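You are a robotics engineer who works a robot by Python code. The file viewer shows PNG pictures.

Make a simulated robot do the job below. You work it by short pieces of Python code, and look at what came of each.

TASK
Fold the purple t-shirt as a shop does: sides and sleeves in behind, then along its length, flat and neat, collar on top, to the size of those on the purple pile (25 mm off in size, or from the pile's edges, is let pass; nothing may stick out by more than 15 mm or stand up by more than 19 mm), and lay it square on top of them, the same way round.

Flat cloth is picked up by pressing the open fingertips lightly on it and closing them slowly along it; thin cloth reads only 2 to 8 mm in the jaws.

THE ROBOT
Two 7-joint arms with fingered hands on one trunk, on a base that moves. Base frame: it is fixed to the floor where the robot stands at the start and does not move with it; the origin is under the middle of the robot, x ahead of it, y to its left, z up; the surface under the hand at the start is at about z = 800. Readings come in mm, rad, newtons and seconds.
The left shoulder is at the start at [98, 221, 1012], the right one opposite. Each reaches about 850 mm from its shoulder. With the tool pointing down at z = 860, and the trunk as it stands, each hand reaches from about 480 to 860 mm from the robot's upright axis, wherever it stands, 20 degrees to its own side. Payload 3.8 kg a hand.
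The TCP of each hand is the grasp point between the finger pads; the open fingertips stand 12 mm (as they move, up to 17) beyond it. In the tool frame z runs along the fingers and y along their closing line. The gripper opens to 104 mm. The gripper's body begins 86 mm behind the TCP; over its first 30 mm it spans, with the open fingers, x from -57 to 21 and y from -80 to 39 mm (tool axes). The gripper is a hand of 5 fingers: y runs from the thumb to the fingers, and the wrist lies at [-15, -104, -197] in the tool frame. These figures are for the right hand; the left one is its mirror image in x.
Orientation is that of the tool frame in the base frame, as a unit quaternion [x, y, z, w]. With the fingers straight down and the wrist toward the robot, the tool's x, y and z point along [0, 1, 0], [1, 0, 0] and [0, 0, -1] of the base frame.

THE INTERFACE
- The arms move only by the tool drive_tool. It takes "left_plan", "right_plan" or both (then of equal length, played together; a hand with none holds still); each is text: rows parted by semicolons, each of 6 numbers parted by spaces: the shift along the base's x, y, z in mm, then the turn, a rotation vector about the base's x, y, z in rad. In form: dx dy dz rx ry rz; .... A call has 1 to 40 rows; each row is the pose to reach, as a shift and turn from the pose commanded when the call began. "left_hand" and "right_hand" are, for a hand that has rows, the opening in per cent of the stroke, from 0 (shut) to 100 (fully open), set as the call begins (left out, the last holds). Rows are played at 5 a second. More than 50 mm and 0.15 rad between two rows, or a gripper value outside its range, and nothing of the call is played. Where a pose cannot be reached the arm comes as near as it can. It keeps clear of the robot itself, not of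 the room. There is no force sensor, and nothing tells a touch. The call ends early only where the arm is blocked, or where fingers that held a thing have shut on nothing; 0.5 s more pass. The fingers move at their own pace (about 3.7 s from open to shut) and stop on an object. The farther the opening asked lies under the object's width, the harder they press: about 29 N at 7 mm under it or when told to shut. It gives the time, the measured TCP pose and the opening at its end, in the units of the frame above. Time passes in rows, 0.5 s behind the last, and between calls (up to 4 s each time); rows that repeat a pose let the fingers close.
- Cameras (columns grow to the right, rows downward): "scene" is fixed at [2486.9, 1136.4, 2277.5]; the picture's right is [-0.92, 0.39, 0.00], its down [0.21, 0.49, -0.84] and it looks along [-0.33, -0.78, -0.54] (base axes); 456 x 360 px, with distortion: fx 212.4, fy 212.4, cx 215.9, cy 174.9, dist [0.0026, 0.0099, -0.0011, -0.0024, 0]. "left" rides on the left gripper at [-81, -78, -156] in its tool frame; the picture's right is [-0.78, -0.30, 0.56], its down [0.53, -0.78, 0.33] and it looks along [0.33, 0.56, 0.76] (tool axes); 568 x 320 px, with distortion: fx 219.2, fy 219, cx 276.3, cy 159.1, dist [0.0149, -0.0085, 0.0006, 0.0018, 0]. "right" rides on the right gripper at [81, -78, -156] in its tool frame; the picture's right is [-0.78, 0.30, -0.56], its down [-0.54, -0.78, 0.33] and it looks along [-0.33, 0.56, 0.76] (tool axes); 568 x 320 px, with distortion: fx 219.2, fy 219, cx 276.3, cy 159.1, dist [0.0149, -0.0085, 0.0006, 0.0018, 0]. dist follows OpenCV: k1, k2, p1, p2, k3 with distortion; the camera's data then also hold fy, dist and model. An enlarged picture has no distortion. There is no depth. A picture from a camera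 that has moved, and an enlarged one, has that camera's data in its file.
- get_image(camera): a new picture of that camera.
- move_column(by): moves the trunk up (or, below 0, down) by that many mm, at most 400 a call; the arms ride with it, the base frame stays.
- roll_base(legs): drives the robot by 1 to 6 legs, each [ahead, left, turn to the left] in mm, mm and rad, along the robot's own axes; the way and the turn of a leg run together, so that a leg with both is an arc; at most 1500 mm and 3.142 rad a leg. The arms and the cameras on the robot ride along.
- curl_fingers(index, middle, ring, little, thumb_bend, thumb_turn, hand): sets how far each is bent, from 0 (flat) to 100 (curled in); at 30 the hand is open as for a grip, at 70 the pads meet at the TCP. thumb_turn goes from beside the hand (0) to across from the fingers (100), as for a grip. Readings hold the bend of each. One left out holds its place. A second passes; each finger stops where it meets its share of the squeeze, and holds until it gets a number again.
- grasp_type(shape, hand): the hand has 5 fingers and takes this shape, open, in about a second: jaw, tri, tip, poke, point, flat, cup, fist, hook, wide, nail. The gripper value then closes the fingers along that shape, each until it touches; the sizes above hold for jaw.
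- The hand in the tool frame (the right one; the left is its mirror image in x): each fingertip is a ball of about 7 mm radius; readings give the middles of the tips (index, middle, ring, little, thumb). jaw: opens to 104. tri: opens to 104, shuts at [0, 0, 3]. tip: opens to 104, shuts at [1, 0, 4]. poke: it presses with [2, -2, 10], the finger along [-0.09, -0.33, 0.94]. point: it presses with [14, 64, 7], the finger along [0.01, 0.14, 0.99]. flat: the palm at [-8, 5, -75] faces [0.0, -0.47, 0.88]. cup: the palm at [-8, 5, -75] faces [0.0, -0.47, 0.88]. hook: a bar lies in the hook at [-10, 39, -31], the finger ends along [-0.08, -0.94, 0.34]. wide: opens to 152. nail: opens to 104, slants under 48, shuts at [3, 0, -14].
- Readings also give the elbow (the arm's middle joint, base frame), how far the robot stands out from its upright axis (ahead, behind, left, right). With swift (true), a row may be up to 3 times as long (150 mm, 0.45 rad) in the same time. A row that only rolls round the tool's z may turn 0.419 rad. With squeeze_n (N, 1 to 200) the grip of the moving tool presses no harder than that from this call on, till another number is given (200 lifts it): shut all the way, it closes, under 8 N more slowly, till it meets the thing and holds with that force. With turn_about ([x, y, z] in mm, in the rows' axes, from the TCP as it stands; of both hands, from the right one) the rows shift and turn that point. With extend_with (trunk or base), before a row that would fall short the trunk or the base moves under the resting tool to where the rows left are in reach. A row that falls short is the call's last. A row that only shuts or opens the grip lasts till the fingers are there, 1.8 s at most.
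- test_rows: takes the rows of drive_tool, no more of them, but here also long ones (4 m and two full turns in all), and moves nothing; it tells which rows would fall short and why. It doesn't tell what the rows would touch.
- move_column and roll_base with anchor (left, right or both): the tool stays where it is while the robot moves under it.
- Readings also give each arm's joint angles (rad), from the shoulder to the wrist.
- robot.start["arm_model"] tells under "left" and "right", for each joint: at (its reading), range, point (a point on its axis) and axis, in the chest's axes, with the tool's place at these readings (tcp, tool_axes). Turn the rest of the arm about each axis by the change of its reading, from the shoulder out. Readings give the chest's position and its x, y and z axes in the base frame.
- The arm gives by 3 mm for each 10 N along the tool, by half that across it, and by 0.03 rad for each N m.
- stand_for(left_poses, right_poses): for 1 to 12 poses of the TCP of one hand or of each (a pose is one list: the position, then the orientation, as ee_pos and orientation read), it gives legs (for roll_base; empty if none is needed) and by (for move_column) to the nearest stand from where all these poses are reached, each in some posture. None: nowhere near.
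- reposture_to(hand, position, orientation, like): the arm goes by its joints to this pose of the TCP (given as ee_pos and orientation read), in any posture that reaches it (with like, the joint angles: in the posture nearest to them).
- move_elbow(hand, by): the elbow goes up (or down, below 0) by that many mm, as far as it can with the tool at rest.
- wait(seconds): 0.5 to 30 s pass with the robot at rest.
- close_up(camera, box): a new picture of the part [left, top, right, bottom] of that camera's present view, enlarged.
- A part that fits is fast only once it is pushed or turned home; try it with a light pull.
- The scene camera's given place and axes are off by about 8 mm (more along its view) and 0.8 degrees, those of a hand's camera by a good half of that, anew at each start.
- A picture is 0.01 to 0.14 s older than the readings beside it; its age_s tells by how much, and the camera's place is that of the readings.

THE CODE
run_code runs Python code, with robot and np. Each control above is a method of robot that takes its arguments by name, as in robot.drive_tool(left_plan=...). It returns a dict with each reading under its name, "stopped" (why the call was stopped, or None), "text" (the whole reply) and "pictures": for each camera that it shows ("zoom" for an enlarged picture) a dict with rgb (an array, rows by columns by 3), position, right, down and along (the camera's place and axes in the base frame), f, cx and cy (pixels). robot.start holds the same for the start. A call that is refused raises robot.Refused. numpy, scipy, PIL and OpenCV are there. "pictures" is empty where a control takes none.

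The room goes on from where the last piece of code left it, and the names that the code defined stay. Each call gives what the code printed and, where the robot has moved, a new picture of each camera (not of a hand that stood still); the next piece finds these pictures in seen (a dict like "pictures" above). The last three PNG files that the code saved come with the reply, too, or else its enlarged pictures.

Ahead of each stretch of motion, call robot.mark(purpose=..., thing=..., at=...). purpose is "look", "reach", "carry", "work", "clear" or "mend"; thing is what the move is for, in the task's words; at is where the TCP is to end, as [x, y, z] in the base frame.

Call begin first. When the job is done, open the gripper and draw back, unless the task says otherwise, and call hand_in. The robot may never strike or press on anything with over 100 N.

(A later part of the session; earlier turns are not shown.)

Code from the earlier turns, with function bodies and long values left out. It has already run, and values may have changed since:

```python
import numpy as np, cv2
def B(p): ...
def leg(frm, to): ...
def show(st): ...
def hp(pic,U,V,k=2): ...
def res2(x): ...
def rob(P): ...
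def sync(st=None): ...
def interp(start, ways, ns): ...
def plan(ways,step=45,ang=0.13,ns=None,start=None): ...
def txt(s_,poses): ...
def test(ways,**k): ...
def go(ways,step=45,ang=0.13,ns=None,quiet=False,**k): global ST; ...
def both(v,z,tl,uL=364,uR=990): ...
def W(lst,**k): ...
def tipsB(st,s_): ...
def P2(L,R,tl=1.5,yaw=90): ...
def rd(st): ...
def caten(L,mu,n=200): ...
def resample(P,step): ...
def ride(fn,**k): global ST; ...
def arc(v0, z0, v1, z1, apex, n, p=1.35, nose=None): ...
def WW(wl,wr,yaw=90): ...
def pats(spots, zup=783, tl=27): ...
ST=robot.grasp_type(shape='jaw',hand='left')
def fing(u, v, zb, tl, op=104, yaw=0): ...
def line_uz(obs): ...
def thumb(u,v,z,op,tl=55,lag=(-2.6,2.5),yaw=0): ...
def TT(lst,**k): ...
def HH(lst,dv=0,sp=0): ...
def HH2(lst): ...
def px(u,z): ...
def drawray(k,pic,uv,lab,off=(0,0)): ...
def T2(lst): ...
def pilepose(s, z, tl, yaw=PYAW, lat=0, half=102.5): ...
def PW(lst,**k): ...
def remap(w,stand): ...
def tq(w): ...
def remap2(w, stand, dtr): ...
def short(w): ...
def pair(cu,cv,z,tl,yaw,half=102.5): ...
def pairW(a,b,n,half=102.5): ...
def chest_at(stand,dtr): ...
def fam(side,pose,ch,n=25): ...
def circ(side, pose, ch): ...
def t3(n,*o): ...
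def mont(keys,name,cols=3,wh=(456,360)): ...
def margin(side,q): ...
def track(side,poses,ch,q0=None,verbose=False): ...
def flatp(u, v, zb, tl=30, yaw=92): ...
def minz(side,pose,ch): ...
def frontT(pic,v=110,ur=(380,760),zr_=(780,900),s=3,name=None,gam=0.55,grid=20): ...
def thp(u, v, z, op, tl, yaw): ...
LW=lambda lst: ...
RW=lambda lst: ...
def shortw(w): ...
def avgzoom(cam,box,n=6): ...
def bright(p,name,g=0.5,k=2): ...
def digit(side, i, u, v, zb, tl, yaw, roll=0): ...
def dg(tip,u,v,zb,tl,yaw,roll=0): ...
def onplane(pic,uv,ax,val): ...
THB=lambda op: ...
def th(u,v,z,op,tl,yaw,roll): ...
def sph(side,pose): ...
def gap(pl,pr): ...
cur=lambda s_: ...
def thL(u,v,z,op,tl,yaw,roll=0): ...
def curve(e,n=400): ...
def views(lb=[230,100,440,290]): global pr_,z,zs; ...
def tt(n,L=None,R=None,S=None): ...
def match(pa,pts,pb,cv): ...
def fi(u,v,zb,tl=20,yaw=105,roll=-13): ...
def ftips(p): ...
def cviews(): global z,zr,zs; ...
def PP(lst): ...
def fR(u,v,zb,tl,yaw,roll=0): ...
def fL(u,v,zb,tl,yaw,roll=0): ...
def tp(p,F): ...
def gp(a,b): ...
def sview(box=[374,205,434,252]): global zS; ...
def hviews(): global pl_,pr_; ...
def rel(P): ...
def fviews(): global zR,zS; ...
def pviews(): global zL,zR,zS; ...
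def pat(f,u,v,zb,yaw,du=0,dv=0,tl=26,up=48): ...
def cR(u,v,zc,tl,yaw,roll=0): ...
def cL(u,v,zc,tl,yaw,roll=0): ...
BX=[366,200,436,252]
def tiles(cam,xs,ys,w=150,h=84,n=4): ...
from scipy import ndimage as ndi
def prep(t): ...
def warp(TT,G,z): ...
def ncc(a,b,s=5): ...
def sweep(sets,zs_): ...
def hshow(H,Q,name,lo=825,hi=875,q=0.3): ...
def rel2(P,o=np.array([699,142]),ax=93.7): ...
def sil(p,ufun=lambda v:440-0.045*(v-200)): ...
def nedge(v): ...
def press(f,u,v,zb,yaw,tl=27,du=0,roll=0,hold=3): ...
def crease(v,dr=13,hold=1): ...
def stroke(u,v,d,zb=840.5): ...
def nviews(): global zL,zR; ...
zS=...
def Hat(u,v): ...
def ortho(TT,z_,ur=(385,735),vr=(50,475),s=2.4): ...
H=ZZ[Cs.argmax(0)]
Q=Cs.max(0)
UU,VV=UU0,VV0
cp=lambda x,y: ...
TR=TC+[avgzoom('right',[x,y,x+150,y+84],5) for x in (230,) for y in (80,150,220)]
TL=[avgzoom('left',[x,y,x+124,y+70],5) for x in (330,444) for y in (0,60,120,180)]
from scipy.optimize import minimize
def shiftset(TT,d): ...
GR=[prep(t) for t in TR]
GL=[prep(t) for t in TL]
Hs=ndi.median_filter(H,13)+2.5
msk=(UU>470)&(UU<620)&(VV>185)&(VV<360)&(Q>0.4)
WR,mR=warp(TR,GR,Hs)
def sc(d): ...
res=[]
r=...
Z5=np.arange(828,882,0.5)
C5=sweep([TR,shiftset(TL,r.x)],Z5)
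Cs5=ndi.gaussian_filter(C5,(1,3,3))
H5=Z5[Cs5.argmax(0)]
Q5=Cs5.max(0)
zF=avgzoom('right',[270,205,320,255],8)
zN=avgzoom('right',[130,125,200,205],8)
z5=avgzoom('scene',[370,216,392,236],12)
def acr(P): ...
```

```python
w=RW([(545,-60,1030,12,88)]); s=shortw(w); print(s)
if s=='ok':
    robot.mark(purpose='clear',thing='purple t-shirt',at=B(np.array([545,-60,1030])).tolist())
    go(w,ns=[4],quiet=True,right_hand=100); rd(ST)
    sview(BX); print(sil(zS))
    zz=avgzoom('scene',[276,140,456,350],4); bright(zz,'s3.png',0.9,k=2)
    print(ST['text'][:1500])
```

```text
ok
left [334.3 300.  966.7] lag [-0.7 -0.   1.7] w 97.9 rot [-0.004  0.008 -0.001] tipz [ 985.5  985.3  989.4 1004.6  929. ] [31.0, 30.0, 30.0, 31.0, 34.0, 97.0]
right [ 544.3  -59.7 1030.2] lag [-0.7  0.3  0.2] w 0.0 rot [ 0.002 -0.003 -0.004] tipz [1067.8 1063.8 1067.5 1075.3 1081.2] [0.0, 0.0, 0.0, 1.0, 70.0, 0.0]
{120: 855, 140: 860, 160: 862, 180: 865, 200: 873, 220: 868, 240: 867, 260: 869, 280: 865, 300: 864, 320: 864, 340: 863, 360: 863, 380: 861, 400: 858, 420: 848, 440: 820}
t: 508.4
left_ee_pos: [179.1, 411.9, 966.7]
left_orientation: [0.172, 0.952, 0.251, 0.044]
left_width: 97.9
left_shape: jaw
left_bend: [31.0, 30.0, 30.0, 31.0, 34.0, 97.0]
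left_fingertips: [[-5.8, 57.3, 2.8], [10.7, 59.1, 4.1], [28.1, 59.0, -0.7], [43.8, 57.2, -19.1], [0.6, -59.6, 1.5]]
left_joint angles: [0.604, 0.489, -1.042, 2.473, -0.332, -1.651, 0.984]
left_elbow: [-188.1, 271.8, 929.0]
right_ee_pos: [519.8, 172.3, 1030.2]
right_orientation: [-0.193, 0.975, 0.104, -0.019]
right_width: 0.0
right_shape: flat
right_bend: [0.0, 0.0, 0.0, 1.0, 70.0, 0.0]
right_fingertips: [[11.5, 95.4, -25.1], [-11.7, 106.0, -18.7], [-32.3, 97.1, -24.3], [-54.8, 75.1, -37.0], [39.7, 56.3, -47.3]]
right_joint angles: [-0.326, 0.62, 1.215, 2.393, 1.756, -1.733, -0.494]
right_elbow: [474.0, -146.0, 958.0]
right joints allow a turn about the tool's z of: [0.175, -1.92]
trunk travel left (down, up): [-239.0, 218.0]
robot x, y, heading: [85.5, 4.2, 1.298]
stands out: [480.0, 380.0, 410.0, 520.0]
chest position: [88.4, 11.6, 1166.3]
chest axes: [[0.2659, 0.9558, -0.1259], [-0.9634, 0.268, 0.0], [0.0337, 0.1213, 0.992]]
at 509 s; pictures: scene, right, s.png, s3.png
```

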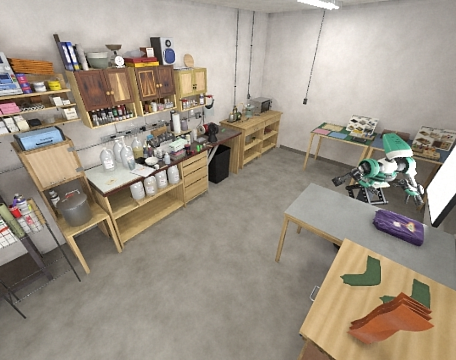

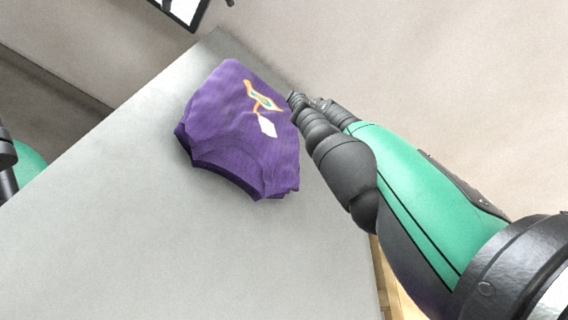

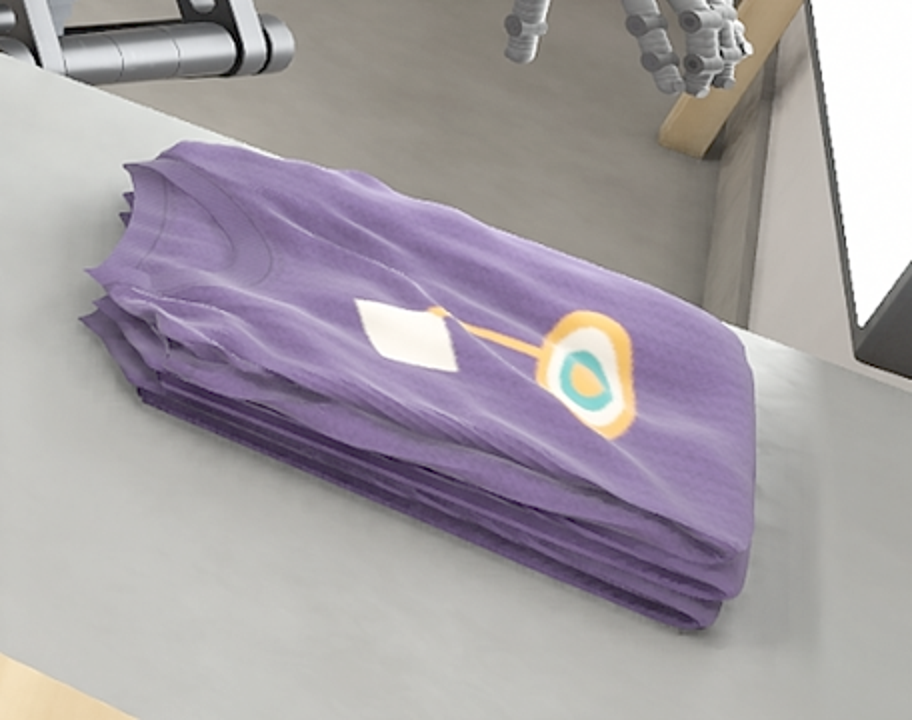

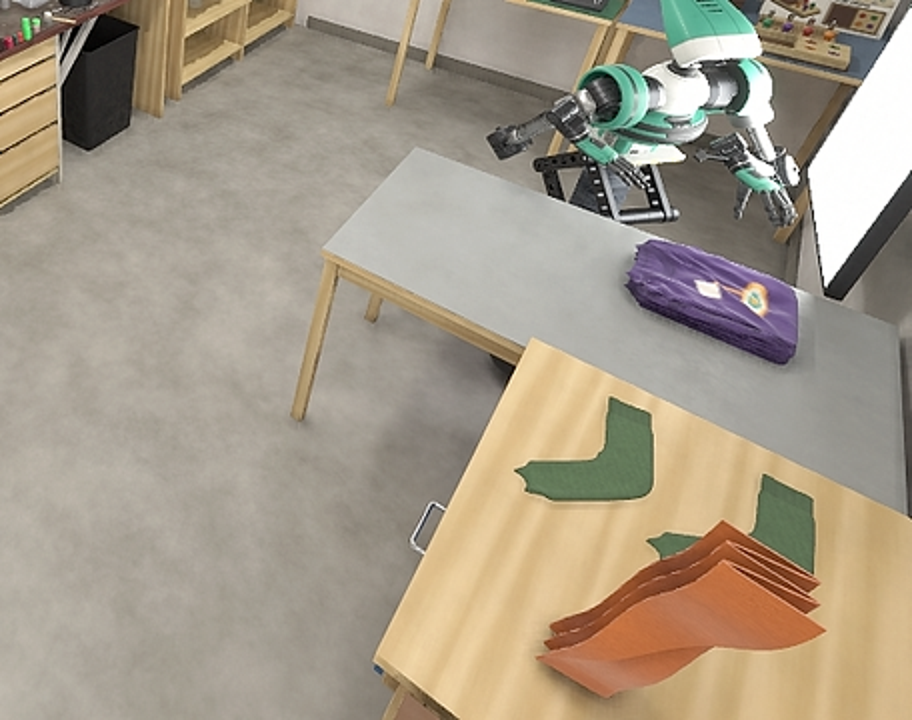

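```python
robot.mark(purpose='clear',thing='purple t-shirt',at=list(ST['right_ee_pos']))
ST=robot.grasp_type(shape='jaw',hand='right'); print(ST['right_width'],ST['left_width'],ST['stopped'])
sview(BX)
```

```text
99.7 97.9 None
at 510 s; pictures: scene, right, s.png
```

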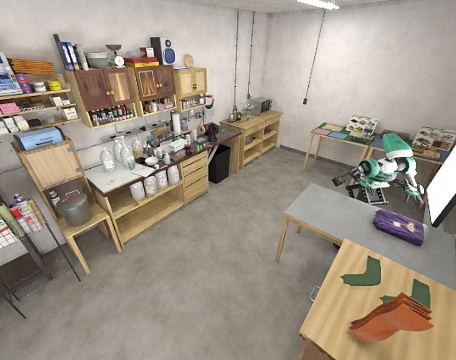

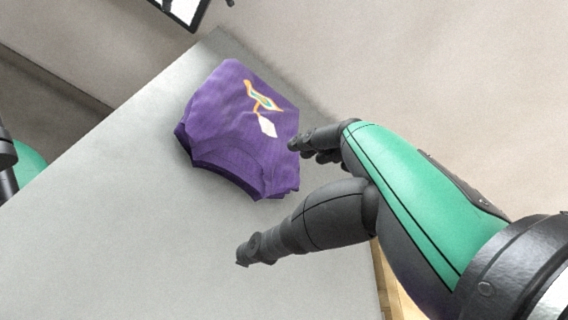

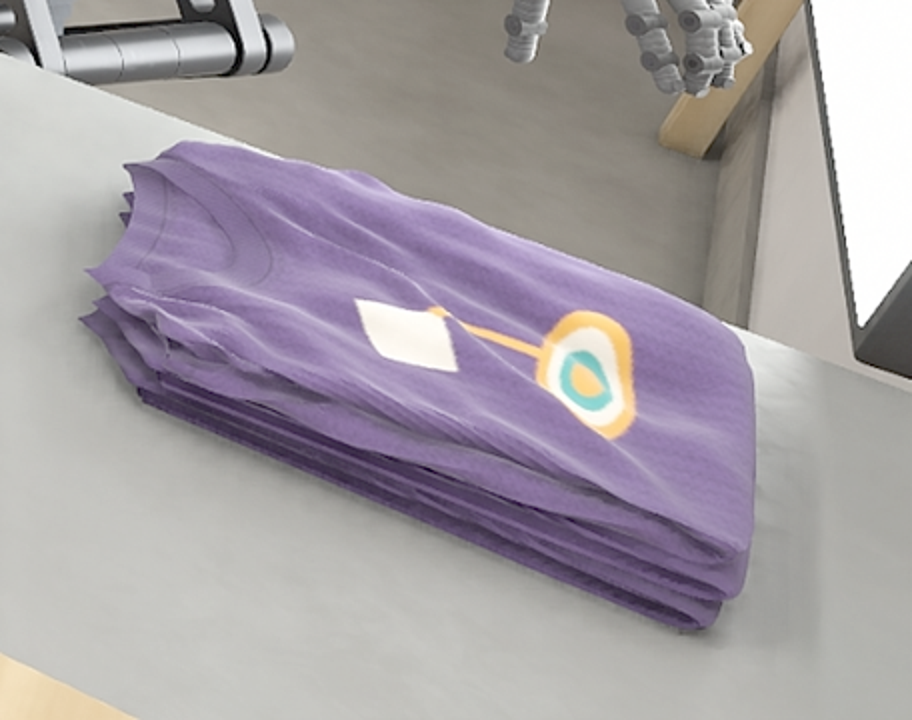

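Request:
hand_in()

```text
Handed in.
```

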